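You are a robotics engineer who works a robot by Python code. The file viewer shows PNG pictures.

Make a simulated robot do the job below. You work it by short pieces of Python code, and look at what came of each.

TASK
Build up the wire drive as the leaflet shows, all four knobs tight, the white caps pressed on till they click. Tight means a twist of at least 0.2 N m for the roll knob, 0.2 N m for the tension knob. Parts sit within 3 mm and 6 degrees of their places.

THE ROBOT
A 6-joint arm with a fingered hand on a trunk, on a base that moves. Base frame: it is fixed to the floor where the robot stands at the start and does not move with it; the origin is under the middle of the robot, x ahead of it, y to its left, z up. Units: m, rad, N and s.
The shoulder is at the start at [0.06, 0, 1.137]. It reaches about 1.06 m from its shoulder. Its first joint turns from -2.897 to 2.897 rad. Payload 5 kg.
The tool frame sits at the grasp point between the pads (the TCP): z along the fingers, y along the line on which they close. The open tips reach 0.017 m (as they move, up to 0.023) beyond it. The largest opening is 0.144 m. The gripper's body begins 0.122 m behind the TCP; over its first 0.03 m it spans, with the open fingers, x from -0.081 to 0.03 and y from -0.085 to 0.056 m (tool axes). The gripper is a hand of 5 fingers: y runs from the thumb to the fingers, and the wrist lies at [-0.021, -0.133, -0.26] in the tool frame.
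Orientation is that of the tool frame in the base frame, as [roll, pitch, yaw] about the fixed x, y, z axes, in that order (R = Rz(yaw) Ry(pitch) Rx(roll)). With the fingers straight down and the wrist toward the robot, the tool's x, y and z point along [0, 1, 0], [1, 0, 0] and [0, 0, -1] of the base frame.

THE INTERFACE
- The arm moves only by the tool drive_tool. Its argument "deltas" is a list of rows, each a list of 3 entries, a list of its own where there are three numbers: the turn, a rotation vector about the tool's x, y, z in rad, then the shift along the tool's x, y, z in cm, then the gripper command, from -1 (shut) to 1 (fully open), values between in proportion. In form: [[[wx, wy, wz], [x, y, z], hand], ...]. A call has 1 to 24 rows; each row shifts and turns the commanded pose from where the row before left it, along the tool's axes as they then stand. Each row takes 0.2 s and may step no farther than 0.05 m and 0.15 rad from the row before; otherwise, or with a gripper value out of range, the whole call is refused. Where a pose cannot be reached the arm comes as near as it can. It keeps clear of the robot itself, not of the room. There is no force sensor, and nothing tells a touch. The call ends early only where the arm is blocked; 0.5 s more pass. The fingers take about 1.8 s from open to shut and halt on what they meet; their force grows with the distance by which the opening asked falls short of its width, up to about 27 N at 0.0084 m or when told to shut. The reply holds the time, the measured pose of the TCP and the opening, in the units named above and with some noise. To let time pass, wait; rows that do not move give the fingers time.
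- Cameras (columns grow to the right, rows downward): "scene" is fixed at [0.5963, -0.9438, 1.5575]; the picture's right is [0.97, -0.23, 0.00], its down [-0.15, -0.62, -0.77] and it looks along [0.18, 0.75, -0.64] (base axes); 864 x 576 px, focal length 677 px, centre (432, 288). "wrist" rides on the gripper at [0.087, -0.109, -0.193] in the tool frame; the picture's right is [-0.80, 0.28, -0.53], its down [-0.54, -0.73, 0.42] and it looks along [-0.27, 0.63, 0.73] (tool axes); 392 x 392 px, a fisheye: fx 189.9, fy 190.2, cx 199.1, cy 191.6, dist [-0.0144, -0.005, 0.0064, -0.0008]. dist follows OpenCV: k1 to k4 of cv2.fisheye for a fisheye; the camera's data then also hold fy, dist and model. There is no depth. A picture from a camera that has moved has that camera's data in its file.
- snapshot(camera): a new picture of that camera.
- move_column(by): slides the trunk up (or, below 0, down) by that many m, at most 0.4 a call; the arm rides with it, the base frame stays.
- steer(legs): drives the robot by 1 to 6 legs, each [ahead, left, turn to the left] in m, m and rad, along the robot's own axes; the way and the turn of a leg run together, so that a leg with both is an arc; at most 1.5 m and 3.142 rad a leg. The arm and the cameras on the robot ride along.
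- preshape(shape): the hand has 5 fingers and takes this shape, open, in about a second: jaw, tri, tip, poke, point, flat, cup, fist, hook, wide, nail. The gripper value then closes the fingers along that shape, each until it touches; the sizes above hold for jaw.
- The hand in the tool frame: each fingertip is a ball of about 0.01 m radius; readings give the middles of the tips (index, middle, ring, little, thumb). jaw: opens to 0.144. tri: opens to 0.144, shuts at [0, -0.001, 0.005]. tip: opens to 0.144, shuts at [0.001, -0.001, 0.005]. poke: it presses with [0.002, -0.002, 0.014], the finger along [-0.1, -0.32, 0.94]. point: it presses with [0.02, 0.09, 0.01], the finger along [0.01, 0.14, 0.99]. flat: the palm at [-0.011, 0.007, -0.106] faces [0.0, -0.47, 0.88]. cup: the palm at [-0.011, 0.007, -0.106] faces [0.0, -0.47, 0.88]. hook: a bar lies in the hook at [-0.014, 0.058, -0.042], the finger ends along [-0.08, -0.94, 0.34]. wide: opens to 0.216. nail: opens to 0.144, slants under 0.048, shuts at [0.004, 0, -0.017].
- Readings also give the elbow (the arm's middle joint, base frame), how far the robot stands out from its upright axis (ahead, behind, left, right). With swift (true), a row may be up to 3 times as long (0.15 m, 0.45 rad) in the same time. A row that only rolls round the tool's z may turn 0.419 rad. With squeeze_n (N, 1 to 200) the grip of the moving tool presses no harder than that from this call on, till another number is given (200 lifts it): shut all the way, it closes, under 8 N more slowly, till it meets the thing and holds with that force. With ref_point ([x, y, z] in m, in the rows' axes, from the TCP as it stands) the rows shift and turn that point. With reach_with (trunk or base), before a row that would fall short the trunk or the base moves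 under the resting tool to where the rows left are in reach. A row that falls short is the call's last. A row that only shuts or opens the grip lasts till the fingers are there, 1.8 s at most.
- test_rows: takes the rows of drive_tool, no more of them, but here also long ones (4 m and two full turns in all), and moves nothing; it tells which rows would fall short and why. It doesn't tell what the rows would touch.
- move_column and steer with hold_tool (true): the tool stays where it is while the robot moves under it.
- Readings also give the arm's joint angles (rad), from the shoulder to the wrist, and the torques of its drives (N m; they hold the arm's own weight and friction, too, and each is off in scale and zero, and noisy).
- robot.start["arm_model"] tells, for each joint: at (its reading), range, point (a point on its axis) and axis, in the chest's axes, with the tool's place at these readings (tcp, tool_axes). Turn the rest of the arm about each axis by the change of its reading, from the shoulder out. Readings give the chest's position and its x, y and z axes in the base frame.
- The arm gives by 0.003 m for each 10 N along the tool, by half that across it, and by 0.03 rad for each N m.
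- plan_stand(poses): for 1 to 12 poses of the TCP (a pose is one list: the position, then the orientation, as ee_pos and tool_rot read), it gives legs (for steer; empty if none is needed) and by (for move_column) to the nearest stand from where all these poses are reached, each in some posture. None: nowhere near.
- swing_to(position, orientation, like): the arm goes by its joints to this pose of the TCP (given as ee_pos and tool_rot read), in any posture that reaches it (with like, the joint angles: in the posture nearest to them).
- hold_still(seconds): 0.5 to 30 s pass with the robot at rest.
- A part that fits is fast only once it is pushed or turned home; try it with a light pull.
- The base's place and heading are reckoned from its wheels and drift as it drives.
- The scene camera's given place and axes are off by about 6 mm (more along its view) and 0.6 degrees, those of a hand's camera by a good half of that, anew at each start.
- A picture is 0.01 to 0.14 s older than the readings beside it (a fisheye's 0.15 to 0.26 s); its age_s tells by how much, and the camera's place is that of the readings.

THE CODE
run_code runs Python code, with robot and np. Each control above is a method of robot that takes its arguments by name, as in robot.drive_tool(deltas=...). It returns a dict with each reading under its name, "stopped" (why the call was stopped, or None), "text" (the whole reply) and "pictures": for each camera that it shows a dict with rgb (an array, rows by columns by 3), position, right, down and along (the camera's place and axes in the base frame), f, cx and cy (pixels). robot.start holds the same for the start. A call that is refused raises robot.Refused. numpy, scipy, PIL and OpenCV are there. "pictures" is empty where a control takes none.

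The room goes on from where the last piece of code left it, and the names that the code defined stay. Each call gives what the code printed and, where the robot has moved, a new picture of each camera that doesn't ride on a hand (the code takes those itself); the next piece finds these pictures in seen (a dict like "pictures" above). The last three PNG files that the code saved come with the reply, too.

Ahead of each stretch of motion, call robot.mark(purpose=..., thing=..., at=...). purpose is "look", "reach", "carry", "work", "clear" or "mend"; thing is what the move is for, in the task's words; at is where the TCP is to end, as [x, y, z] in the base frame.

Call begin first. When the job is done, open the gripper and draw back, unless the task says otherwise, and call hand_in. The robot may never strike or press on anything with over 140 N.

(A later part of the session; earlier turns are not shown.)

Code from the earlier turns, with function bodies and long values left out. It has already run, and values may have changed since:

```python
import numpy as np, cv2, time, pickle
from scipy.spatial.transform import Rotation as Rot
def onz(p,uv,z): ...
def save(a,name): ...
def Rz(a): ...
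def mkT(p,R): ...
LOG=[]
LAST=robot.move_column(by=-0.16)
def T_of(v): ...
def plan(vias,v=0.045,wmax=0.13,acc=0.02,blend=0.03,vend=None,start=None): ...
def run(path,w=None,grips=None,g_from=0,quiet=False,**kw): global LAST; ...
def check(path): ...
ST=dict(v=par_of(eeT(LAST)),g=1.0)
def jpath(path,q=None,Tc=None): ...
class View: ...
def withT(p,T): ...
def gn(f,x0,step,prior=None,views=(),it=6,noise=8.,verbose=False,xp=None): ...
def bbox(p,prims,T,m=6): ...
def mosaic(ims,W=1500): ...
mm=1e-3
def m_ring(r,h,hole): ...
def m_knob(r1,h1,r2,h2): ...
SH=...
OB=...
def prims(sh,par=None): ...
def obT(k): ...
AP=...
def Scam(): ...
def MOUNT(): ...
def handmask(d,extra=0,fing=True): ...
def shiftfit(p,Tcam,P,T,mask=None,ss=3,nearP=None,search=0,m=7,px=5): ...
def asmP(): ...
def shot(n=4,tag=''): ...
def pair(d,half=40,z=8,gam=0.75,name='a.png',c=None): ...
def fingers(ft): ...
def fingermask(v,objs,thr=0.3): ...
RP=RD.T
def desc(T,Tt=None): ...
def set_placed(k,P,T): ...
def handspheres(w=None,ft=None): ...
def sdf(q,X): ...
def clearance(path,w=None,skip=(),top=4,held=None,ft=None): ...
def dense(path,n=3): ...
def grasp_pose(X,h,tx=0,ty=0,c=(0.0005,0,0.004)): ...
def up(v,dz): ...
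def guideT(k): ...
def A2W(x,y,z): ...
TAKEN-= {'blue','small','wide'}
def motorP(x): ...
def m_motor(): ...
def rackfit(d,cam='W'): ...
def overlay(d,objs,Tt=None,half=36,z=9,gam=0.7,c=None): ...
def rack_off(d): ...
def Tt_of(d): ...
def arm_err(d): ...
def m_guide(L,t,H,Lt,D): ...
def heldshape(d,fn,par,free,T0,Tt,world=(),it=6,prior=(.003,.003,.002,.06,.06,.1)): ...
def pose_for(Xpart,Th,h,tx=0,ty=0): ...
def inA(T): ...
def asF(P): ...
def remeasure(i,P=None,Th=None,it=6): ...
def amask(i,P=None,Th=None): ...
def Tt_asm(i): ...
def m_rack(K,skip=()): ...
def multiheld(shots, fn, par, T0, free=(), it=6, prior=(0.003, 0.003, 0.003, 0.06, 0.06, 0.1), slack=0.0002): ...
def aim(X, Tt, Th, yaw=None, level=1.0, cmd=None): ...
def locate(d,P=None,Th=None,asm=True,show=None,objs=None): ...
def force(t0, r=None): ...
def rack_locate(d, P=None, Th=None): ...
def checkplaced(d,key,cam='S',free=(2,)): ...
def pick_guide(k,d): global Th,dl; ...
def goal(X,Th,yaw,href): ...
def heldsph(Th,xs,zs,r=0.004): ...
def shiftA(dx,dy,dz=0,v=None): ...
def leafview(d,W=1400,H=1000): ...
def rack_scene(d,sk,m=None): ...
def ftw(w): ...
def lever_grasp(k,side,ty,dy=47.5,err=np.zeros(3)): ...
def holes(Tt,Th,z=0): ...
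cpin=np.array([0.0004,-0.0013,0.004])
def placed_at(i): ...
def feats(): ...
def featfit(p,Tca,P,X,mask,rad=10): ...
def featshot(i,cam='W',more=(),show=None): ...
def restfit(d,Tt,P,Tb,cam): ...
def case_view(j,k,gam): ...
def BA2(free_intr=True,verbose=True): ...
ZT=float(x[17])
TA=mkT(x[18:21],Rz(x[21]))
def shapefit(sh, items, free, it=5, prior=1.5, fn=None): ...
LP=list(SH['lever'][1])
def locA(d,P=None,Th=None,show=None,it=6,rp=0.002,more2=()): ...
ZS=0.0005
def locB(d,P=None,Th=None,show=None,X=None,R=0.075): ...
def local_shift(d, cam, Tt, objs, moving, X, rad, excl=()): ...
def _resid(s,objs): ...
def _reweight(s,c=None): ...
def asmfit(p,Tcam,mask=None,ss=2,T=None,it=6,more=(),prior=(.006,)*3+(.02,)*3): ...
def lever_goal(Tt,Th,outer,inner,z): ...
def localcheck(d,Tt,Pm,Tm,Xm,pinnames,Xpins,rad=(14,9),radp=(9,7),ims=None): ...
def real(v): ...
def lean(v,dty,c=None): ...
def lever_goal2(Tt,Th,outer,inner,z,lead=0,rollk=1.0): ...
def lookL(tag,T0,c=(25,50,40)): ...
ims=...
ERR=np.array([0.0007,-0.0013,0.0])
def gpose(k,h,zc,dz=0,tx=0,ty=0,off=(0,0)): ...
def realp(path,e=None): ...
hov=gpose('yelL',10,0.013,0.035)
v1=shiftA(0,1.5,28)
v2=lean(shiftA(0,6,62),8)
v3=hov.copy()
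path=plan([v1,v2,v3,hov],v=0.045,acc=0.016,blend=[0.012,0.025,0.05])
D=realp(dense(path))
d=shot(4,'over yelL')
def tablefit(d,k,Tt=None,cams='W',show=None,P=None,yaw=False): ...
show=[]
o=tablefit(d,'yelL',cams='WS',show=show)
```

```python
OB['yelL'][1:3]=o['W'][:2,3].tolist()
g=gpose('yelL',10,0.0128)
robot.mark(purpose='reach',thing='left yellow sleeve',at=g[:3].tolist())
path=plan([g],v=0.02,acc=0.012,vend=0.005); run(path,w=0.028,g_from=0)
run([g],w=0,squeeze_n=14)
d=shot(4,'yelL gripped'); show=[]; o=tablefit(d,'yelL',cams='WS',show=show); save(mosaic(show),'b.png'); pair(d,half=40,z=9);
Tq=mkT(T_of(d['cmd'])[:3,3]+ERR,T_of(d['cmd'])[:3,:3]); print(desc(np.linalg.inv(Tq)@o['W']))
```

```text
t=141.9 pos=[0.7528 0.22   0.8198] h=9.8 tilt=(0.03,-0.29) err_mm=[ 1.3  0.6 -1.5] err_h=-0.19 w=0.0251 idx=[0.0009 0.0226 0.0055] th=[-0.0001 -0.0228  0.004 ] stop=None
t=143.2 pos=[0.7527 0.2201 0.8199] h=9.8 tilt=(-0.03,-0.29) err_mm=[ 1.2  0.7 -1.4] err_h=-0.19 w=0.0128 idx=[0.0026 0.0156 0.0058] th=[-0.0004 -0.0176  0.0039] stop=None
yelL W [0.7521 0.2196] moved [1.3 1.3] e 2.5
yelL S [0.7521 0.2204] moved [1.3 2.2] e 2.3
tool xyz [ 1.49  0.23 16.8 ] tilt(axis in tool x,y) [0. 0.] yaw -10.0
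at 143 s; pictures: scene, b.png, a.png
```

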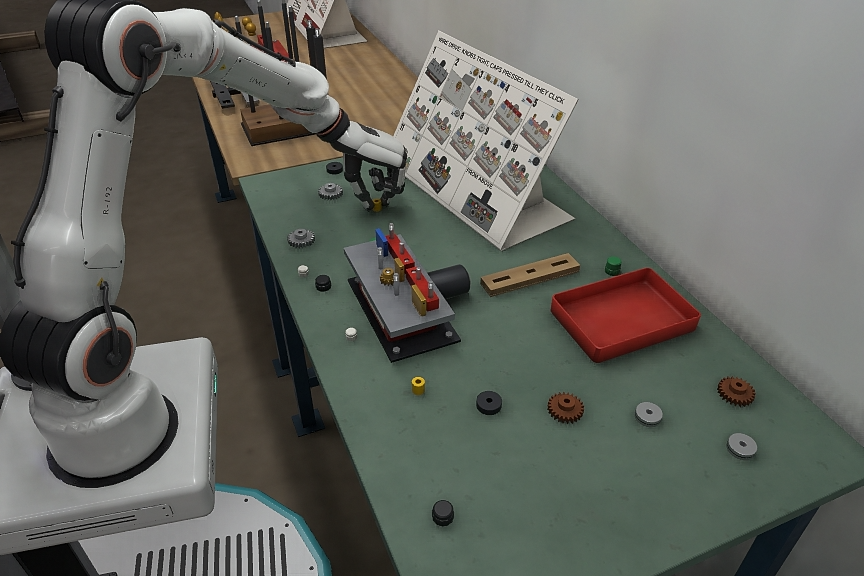

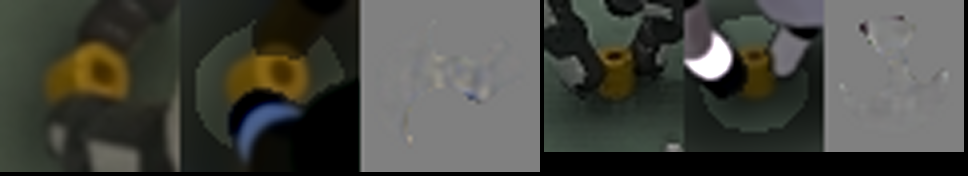

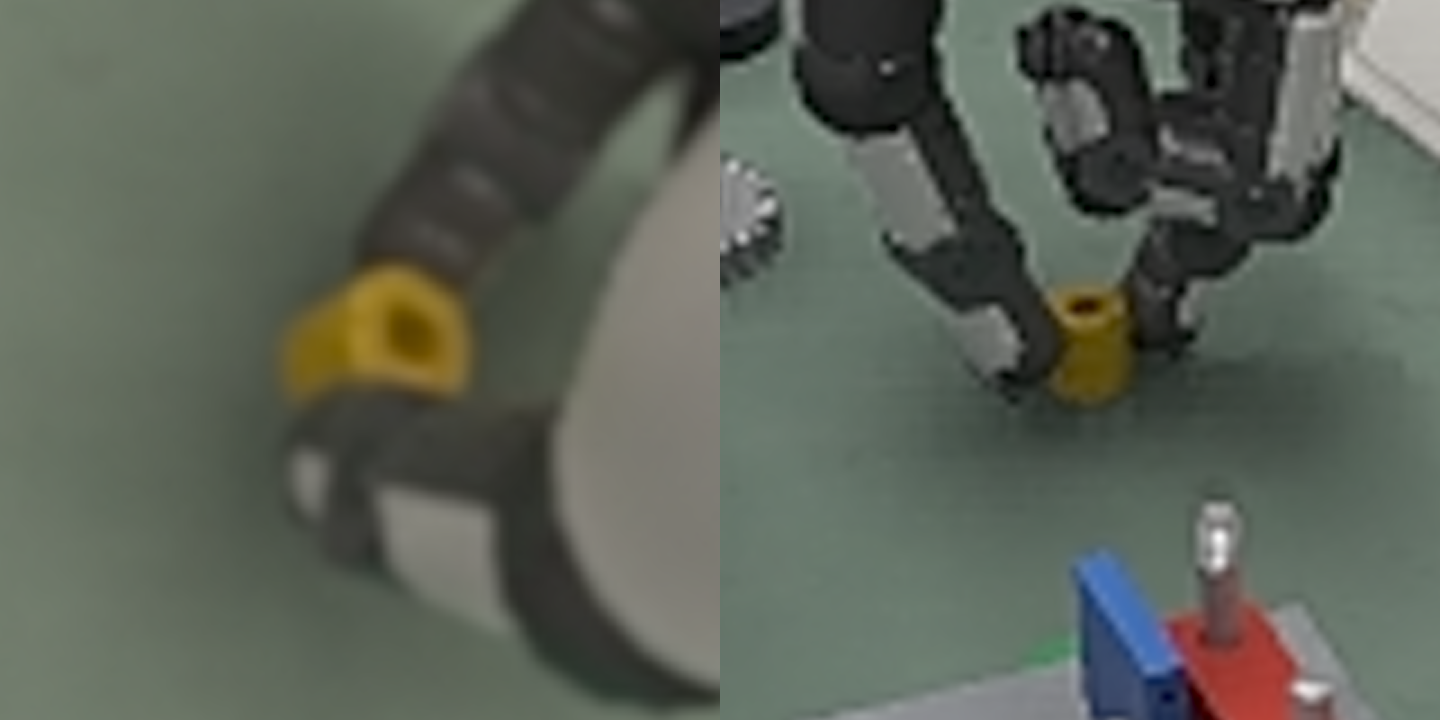

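```python
TAKEN.add('yelL')
Th0=mkT([0.0005,-0.0007,0.0158],RP)
def over(Th,xy,z,h,e=None):
    v=goal(A2W(xy[0],xy[1],z),Th,h+np.degrees(np.arctan2(Th[0,0],Th[1,0])),h); v[:3]-=ERR if e is None else e; return v
TL=(AP['xp'],AP['yt']); TR=(AP['xp'],-AP['yt'])
g=over(Th0,TL,53.5,10); print(g[:3],np.degrees(g[3:]))
v1=up(ST['v'],0.05); v2=g.copy(); v2[:2]=ST['v'][:2]*0.6+g[:2]*0.4; v2[2]+=0.03; v3=up(g,0.028)
path=plan([v1,v2,v3,g],v=0.045,acc=0.016,blend=[0.04,0.06,0.022],vend=0.005); print(len(path))
hs=[((Th0@np.array([0,0,z*mm,1]))[:3],0.0095) for z in (9.5,)]+[((Th0@np.array([x*mm,y*mm,0.001,1]))[:3],0.001) for x in(-9,0,9) for y in(-9,0,9)]
print(clearance(realp(dense(path))[2:],ft=np.array(LAST['fingertips']),held=hs,top=5))
robot.mark(purpose='carry',thing='left yellow sleeve',at=g[:3].tolist())
run(path,squeeze_n=14)
def lookP(tag,fn,par,T0,c=None,free=(),half=40,z=9):
    P=fn(*par); d=shot(4,tag); Tt=locB(d,P,T0)
    Th,pp,e,vs=multiheld([(d,Tt,[(asmP(),TA)],'WS')],fn,par,T0,free,prior=(.003,.003,.003,.06,.06,.001 if fn in(m_ring,m_knob) else .1))
    print(desc(Th),'e %.2f'%e); print(inA(Tt@Th),np.round(pp,2) if free else '')
    save(np.hstack(overlay(d,[(fn(*pp),Tt@Th),(asmP(),TA)],Tt,half=half,z=z,c=c)),'b.png'); save(mosaic([v.show(4) for v in vs]),'c.png'); pair(d,half=half,z=z,c=c); return d,Tt,Th
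t0=np.array(LAST['joint torques'])
d,Tt,Th=lookP('yelL over stud',*SH['yel'],Th0)
```

```text
[ 0.7426 -0.0095  0.942 ] [10.  0.  0.]
11
[('_ttL', 5.8, 'held', 31), ('table', 8.2, 'held', 0), ('_tL', 14.7, 'held', 31), ('blueg', 22.5, 'held', 31), ('levLlev', 34.5, 'held', 31)]
t=145.8 pos=[ 0.7432 -0.0096  0.9409] h=10.0 tilt=(-0.03,0.06) err_mm=[ 0.6 -0.1 -1.1] err_h=-0.02 w=0.0111 idx=[0.0026 0.0156 0.0058] th=[ 0.0011 -0.0175  0.0043] stop=None
vs cmd (mm,mrad): vis [ 0.6 -0.1 -0.1 -0.2 -2.3  0.5] ee [ 0.6 -0.1 -1.1 -0.3 -0.6  1. ] cam [-0.9  1.7 -0.6 -1.  -1.4  0.2]
inner shift [ 0.05 -0.15] tool moves by [-0.14 -0.06 -0.06] n 1169
tool xyz [ 1.35 -1.42 16.31] tilt(axis in tool x,y) [0.8 3.4] yaw -0.0 e 4.46
asm xyz [24.5  85.44 52.79] tilt [3.22 0.78] yaw -0.09
at 146 s; pictures: scene, b.png, c.png, a.png
```

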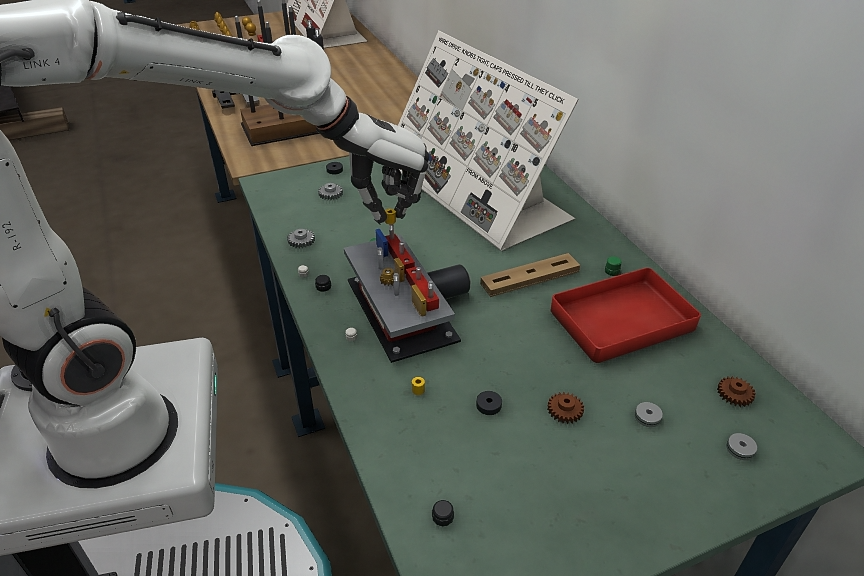

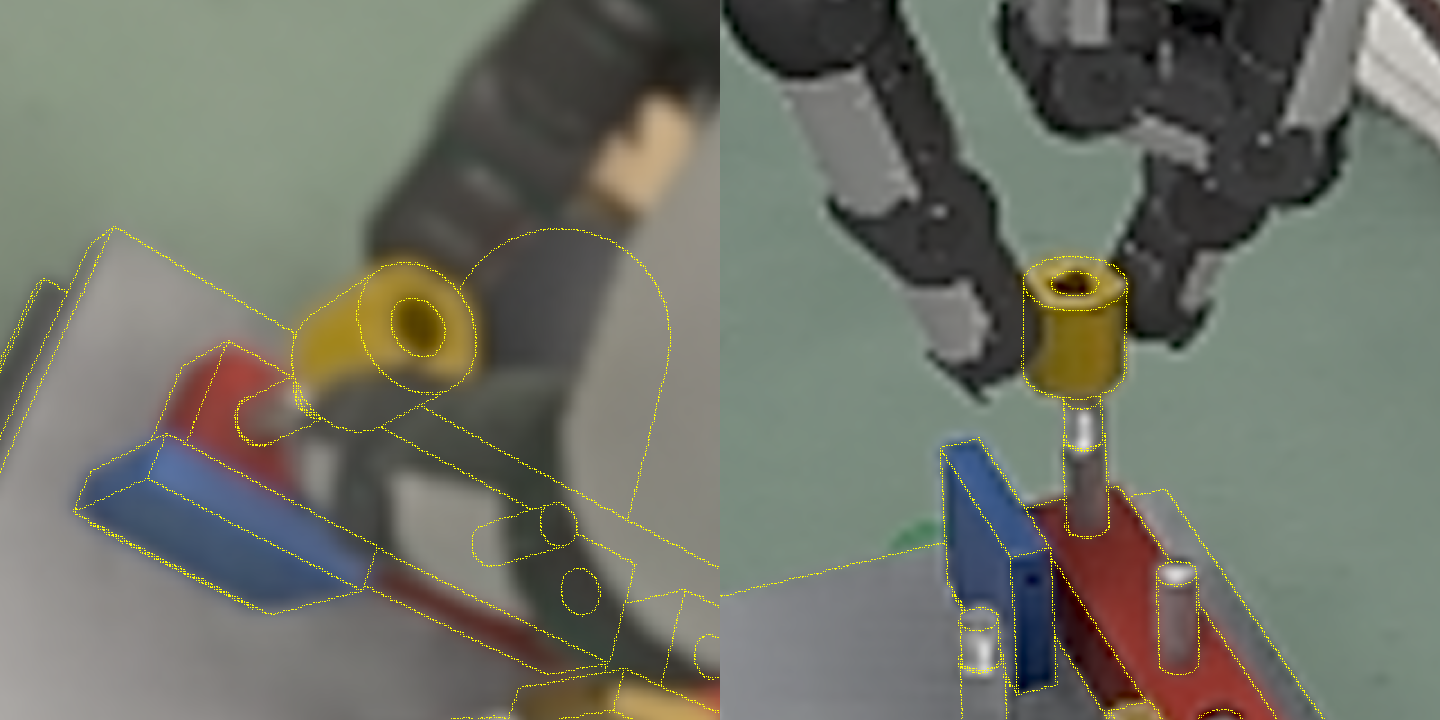

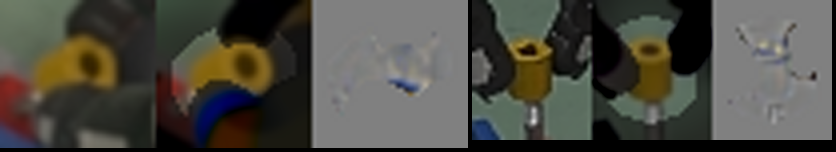

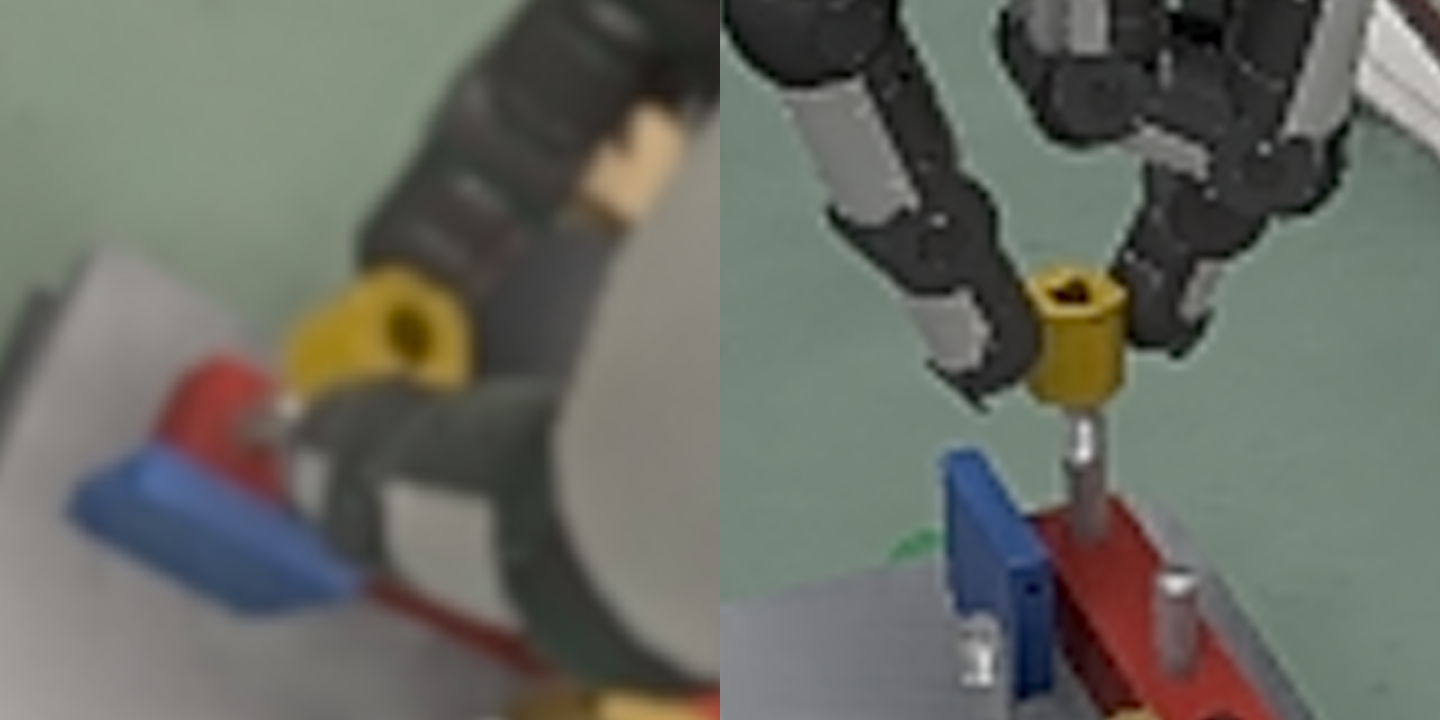

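```python
_fingers0=fingers
def fingers(ft):
    add={'F_t0':0.0009,'F_t1':0.0014,'F_t2':0.0010,'F_i0':0.0005}
    return [(q[0],q[1],q[2],q[3],q[4]+add.get(q[1],0)) for q in _fingers0(ft)]
Th2,pp,e,vs=multiheld([(d,Tt,[(asmP(),TA)],'WS')],*SH['yel'],Th,prior=(.003,.003,.003,.06,.06,.001)); print(desc(Th2),e,inA(Tt@Th2))
save(mosaic([v.show(5) for v in vs]),'c.png')
save(np.hstack(overlay(d,[(fingers(d['rd']['fingertips']),Tt),(prims('yel'),Tt@Th2)],Tt,half=40,z=9)),'b.png')
ims=[]; print(localcheck(d,Tt,prims('yel'),Tt@Th2,(Tt@Th2@np.array([0,0,0.009,1]))[:3],('_tL','_ttL'),[A2W(25.2,83.4,25),A2W(25.2,83.4,34)],rad=(14,11),radp=(7,9),ims=ims)); save(mosaic(ims),'a.png')
```

```text
tool xyz [ 1.05 -1.73 16.26] tilt(axis in tool x,y) [1.6 3.8] yaw -0.0 3.755631685256958 asm xyz [24.19 85.13 52.84] tilt [3.66 1.57] yaw -0.10
W part [-0.2   0.21] [0.05 0.04] pin [-0.07 -0.27] [0.12 0.13] dir [-0.62 -0.79  0.  ]
S part [-0.51 -0.12] [0.05 0.04] pin [ 0.22 -0.72] [0.07 0.07] dir [ 0.94 -0.33 -0.  ]
[-0.5644  0.6115]
at 146 s; pictures: c.png, b.png, a.png
```

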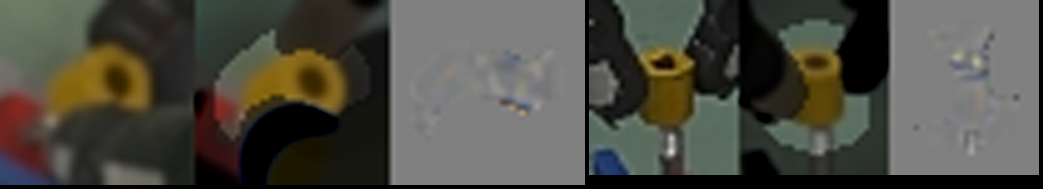

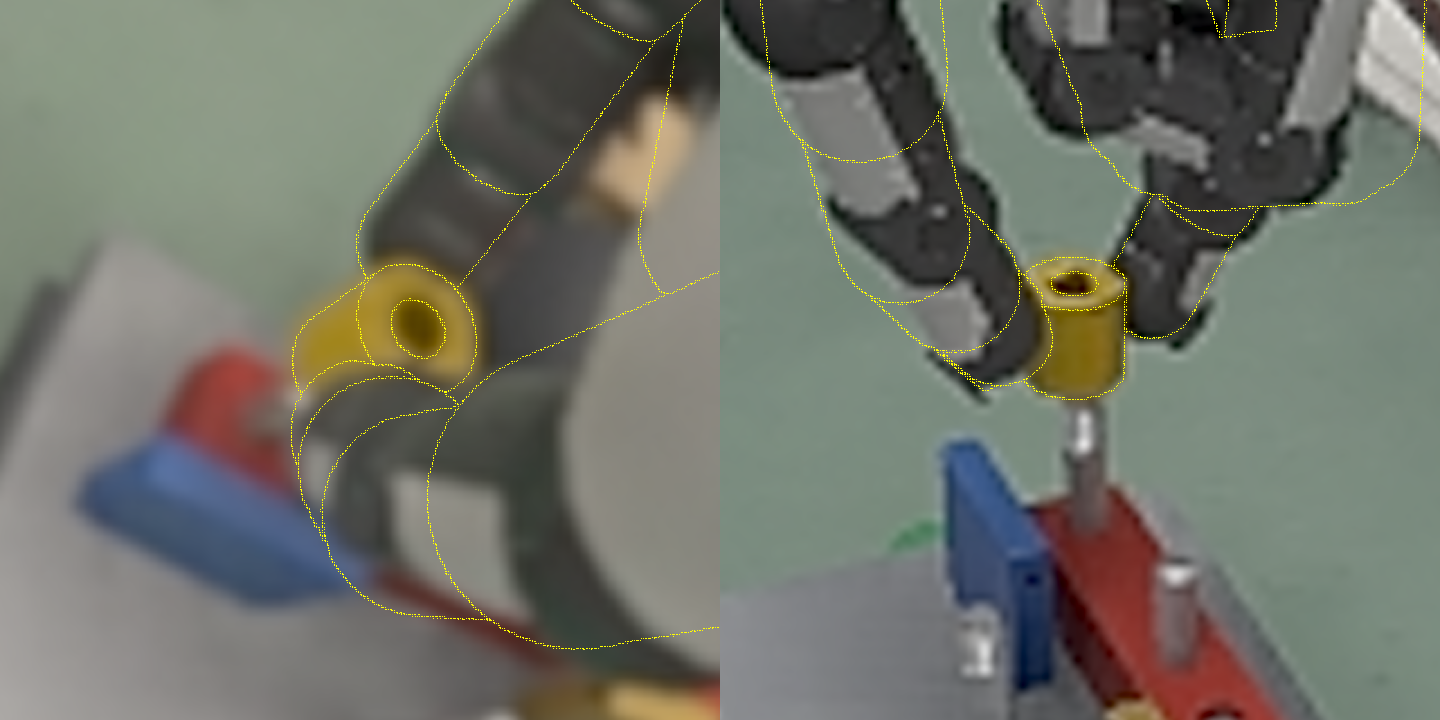

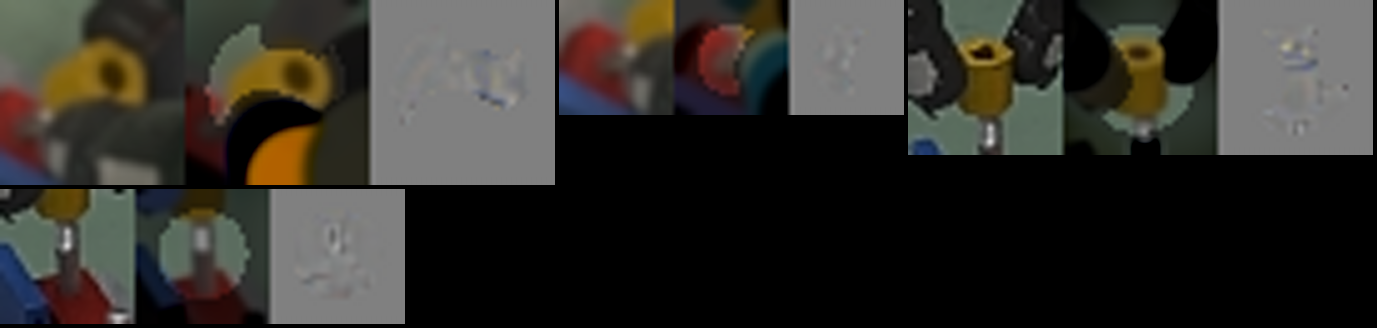

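```python
def mixT(A_,B_,s=0.5): return mkT(A_[:3,3]*(1-s)+B_[:3,3]*s,A_[:3,:3]@Rot.from_rotvec(s*Rot.from_matrix(A_[:3,:3].T@B_[:3,:3]).as_rotvec()).as_matrix())
ThY=mixT(Th,Th2,0.4)
a1=aim(A2W(25.6,83.3,51.3),Tt,ThY,level=0.9); g=shiftA(0,0,-6,a1); print(np.degrees(a1[3:]),(a1-ST['v'])[:3]*1000)
robot.mark(purpose='carry',thing='left yellow sleeve',at=g[:3].tolist())
run([a1,shiftA(0,0,-1.5,a1),shiftA(0,0,-3.7,a1),g],squeeze_n=14); print(force(t0))
d,Tt,Th=lookP('yelL on thread',*SH['yel'],ThY)
```

```text
[10.0264 -3.0573  0.9888] [ 0.7363 -2.2049 -1.4952]
t=146.8 pos=[ 0.7441 -0.0126  0.9353] h=10.0 tilt=(-3.01,0.97) err_mm=[ 0.8 -0.9  0.8] err_h=0.01 w=0.0112 idx=[0.0026 0.0156 0.0058] th=[ 0.0002 -0.0174  0.0039] stop=None
[-0.4 -0.5  0.7]
vs cmd (mm,mrad): vis [ 0.7 -0.4  0.4 -0.2 -0.5 -0.3] ee [ 0.8 -0.9  0.8  0.2  0.8 -0.3] cam [-0.8 -0.2 -1.2 -1.5 -0.6 -0.4]
inner shift [-0.01  0.01] tool moves by [ 0.01 -0.    0.01] n 1152
tool xyz [ 0.76 -2.2  16.36] tilt(axis in tool x,y) [4.  6.2] yaw -0.1 e 4.04
asm xyz [25.13 82.5  45.82] tilt [3.09 2.99] yaw -0.13
at 147 s; pictures: scene, b.png, c.png, a.png
```

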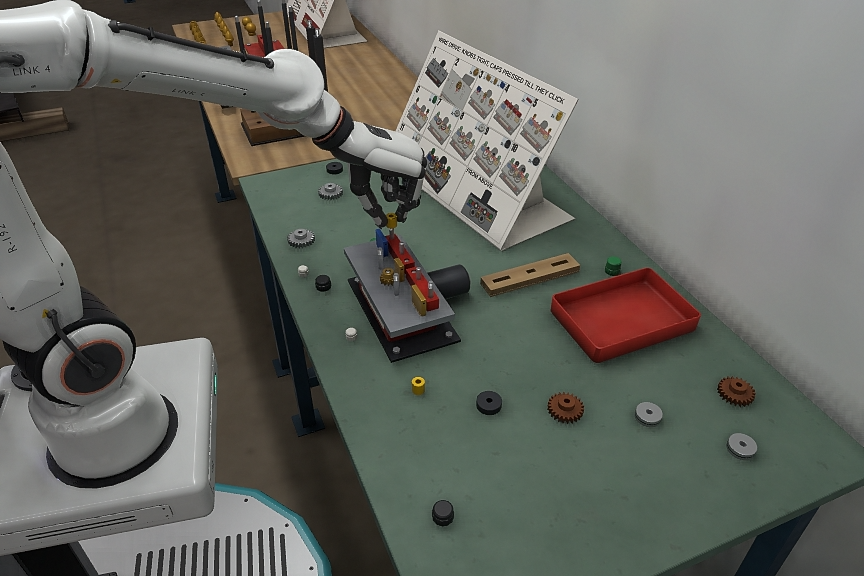

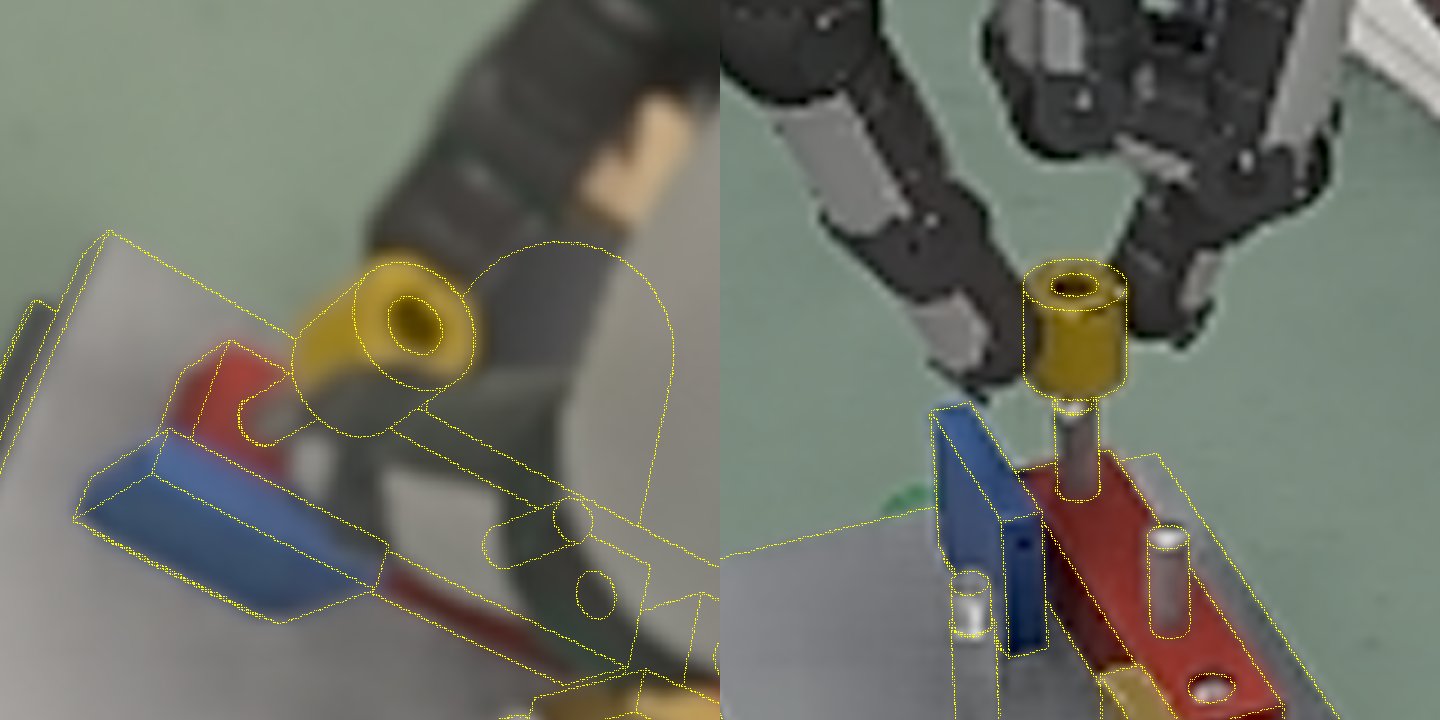

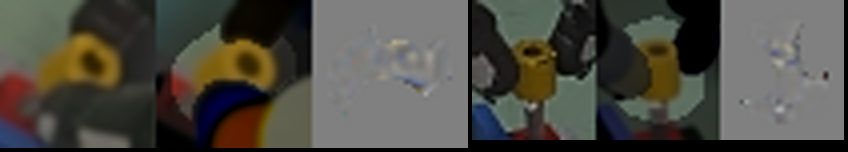

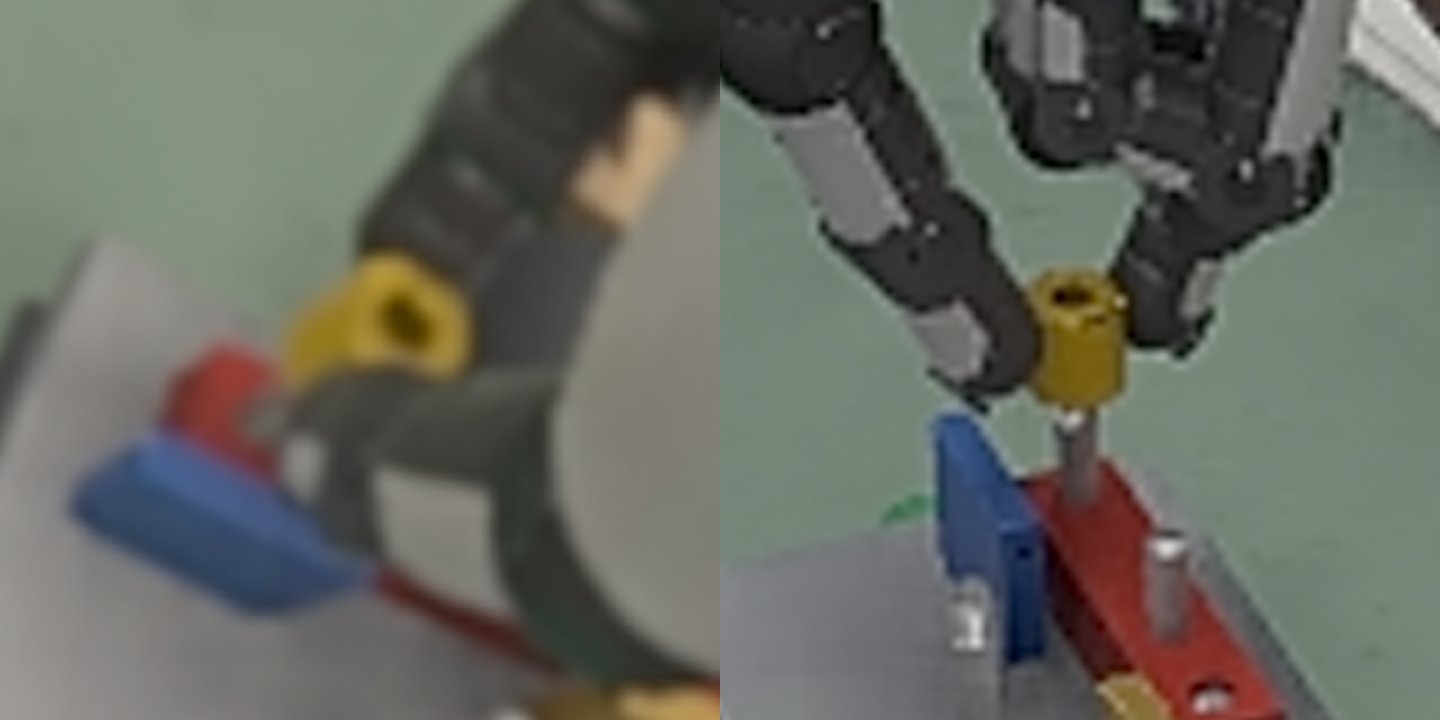

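```python
t1=np.array(LAST['joint torques'])
g=shiftA(0,0,-10.3)
robot.mark(purpose='carry',thing='left yellow sleeve',at=g[:3].tolist())
run([shiftA(0,0,-3),shiftA(0,0,-6),shiftA(0,0,-8.5),g],squeeze_n=14); print(force(t1))
d,Tt,Th=lookP('yelL past step',*SH['yel'],ThY)
```

```text
t=147.9 pos=[ 0.7422 -0.0107  0.925 ] h=9.9 tilt=(-2.84,1.03) err_mm=[-1.1  1.   0.8] err_h=-0.10 w=0.0113 idx=[0.0026 0.0156 0.0058] th=[ 0.0001 -0.0188  0.0037] stop=None
[-2.1 -1.7  1.5]
vs cmd (mm,mrad): vis [ 0.6 -0.6  0.4 -0.1 -0.2  0.1] ee [-1.1  1.   0.8 -1.8  3.8  0.7] cam [-0.1  1.3  0.9 -3.1  0.3 -1.4]
inner shift [-0.08 -0.29] tool moves by [-0.18 -0.24 -0.05] n 962
tool xyz [ 2.08 -1.52 15.44] tilt(axis in tool x,y) [1.6 3. ] yaw -0.0 e 3.98
asm xyz [25.37 83.45 36.37] tilt [-0.05  0.56] yaw -0.05
at 148 s; pictures: scene, b.png, c.png, a.png
```

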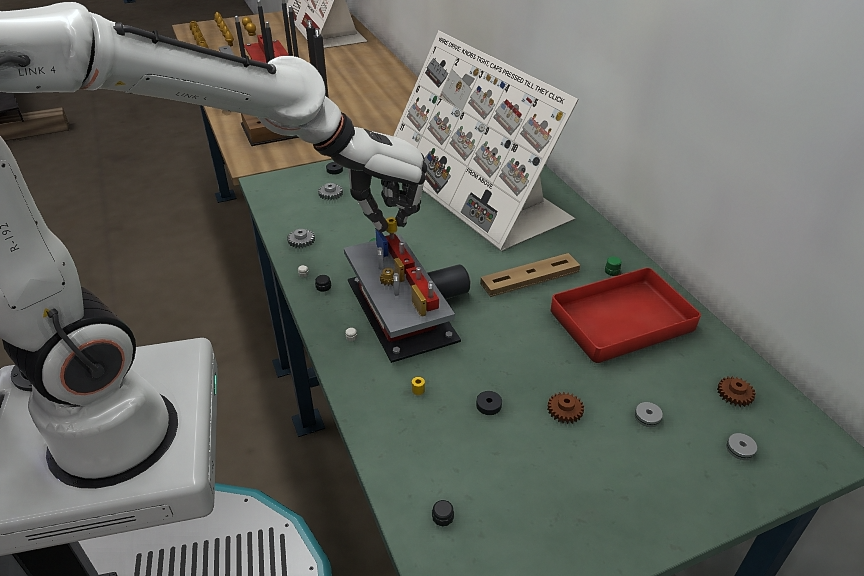

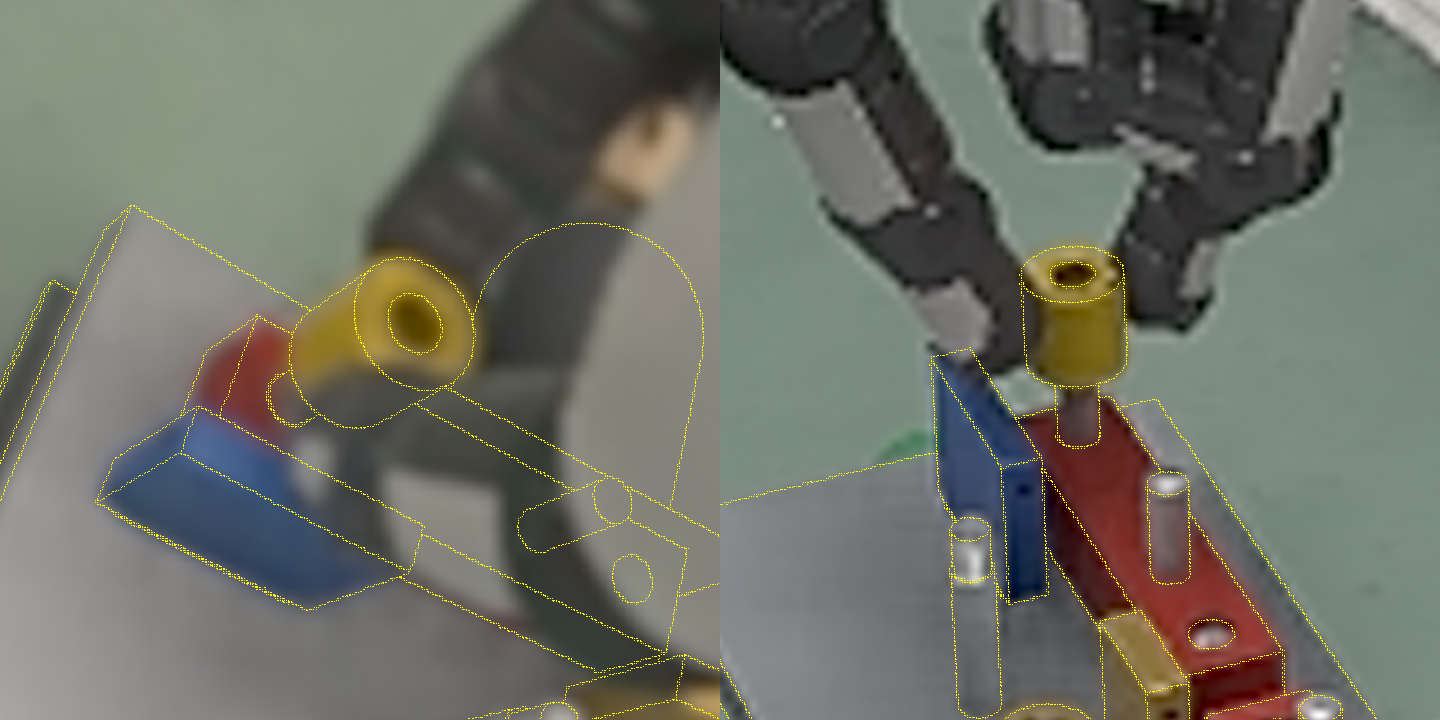

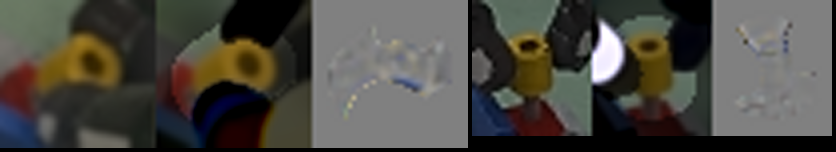

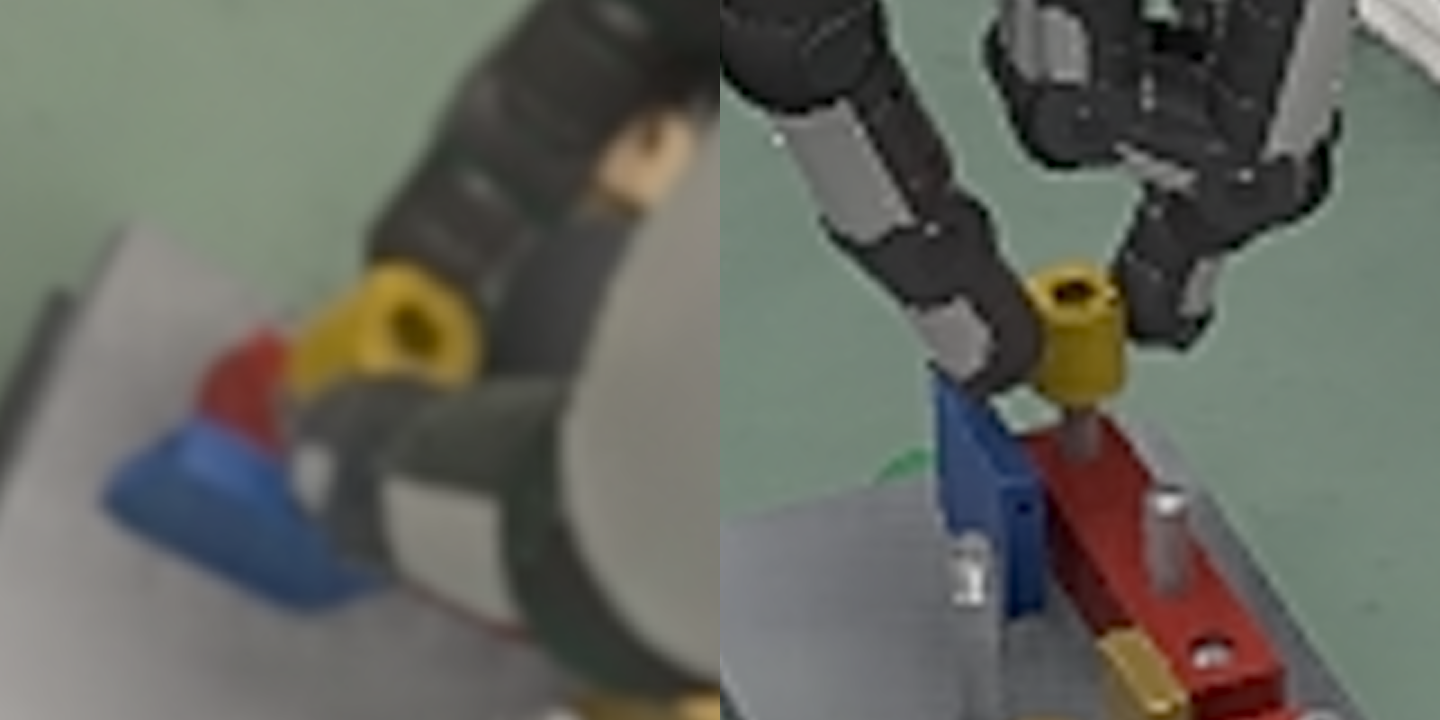

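```python
robot.mark(purpose='clear',thing='left yellow sleeve',at=up(ST['v'],0.03)[:3].tolist())
run([shiftA(0,0,-1)]*2,w=0.034)
ZL=ZS+LP[2]*mm
set_placed('yelL',prims('yel'),mkT([TL[0]*mm,TL[1]*mm,ZL],np.eye(3)))
hov=gpose('yelR',10,0.013,0.035)
v1=up(ST['v'],0.034); v2=hov.copy(); v2[2]=v1[2]; v2[1]+=0.025
path=plan([v1,v2,hov],v=0.045,acc=0.016,blend=[0.02,0.06]); print(len(path))
print(clearance(realp(dense(path)),ft=ftw(0.034),top=5))
robot.mark(purpose='reach',thing='right yellow sleeve',at=hov[:3].tolist())
run(path,w=0.036)
d=shot(4,'over yelR'); show=[]; o=tablefit(d,'yelR',cams='WS',show=show); r,v=checkplaced(d,'yelL'); print(r); show.append(v.show(4)); save(mosaic(show),'b.png'); pair(d,half=60,z=6,c=obT('yelR')[:3,3]+[0,0,0.025]);
```

```text
t=148.8 pos=[ 0.7449 -0.0108  0.9238] h=9.8 tilt=(-3.01,0.92) err_mm=[1.6 0.9 0.6] err_h=-0.22 w=0.0170 idx=[0.0025 0.02   0.0063] th=[ 0.001  -0.0211  0.0044] stop=None
11
[('blueg', 4.3, 'F_tn', 0), ('yelLring', 7.5, 'F_t0', 0), ('_ttL', 11.3, 'F_t0', 0), ('_tL', 12.1, 'F_t0', 0), ('levLlev', 20.9, 'F_t0', 0)]
t=152.4 pos=[ 0.7301 -0.2738  0.8555] h=9.9 tilt=(-0.09,-0.06) err_mm=[ 0.4  3.  -1. ] err_h=-0.13 w=0.0365 idx=[0.0005 0.0286 0.0064] th=[-0.0003 -0.0293  0.0044] stop=None
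yelR W [ 0.7295 -0.2803] moved [ 0.4 -2.3] e 2.2
yelR S [ 0.7288 -0.2786] moved [-0.3 -0.6] e 3.0
[1.37]
at 152 s; pictures: scene, b.png, a.png
```

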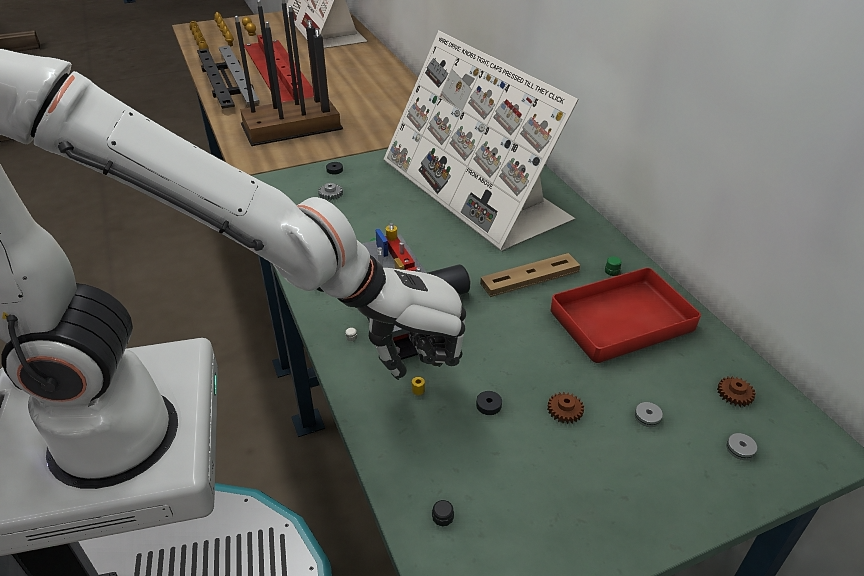

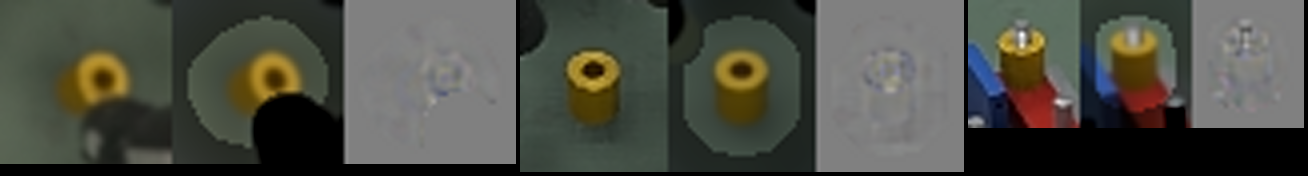

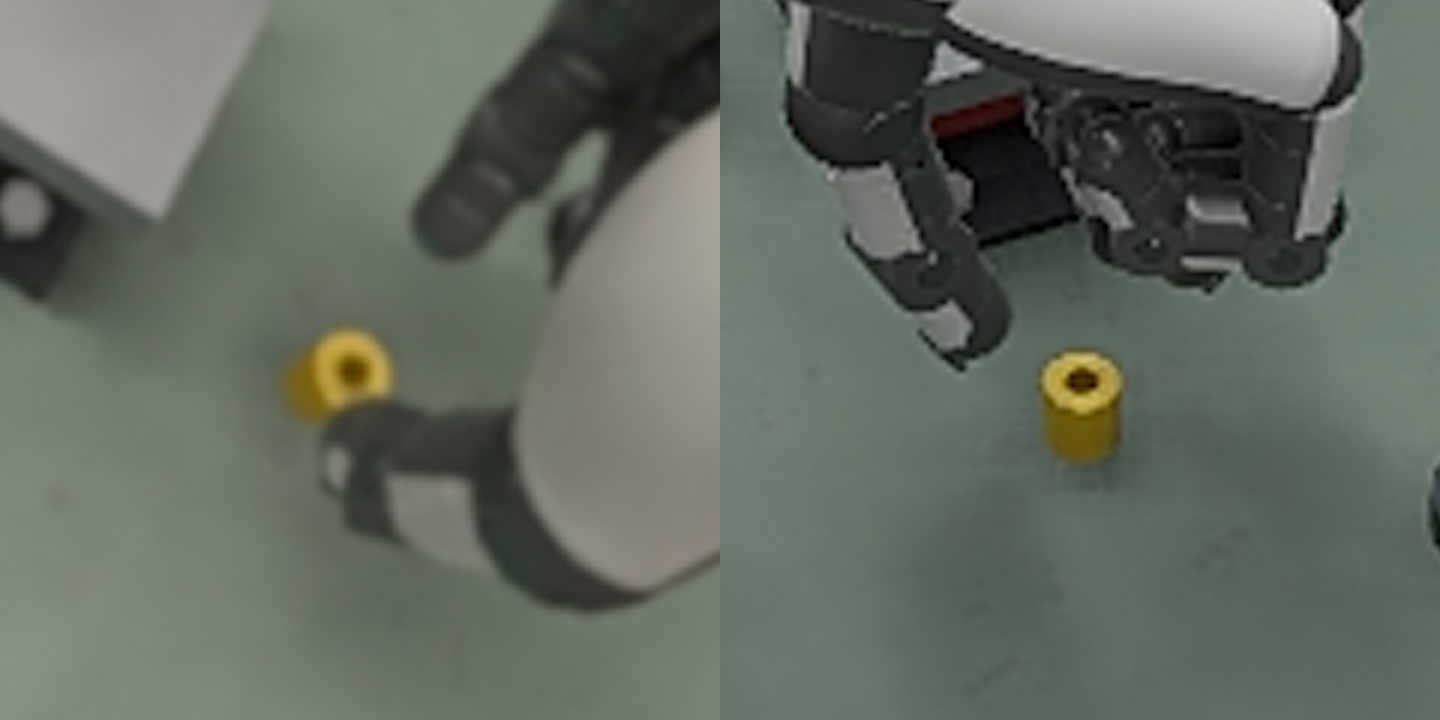

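```python
OB['yelR'][1:3]=(o['W'][:2,3]+[0.0003,0.0004]).tolist()
g=gpose('yelR',10,0.0133)
robot.mark(purpose='reach',thing='right yellow sleeve',at=g[:3].tolist())
path=plan([g],v=0.02,acc=0.012,vend=0.005); run(path,w=0.028,g_from=0)
run([g],w=0,squeeze_n=14)
d=shot(4,'yelR gripped'); show=[]; o=tablefit(d,'yelR',cams='W',show=show); pair(d,half=40,z=9);
Tq=mkT(T_of(d['cmd'])[:3,3]+ERR,T_of(d['cmd'])[:3,:3]); print(desc(np.linalg.inv(Tq)@o['W']))
```

```text
t=153.7 pos=[ 0.7305 -0.2781  0.8193] h=9.9 tilt=(0.03,-0.00) err_mm=[ 0.1  0.6 -2.5] err_h=-0.13 w=0.0272 idx=[-0.0005  0.0254  0.0062] th=[-0.0002 -0.0253  0.0042] stop=None
t=154.8 pos=[ 0.7305 -0.278   0.8196] h=9.9 tilt=(-0.09,-0.06) err_mm=[ 0.1  0.7 -2.2] err_h=-0.13 w=0.0162 idx=[0.0019 0.0167 0.005 ] th=[-0.0004 -0.0191  0.0042] stop=None
yelR W [ 0.7305 -0.2806] moved [ 0.8 -0.8] e 3.4
tool xyz [-0.48 -0.69 17.3 ] tilt(axis in tool x,y) [0. 0.] yaw -10.0
at 155 s; pictures: scene, a.png
```

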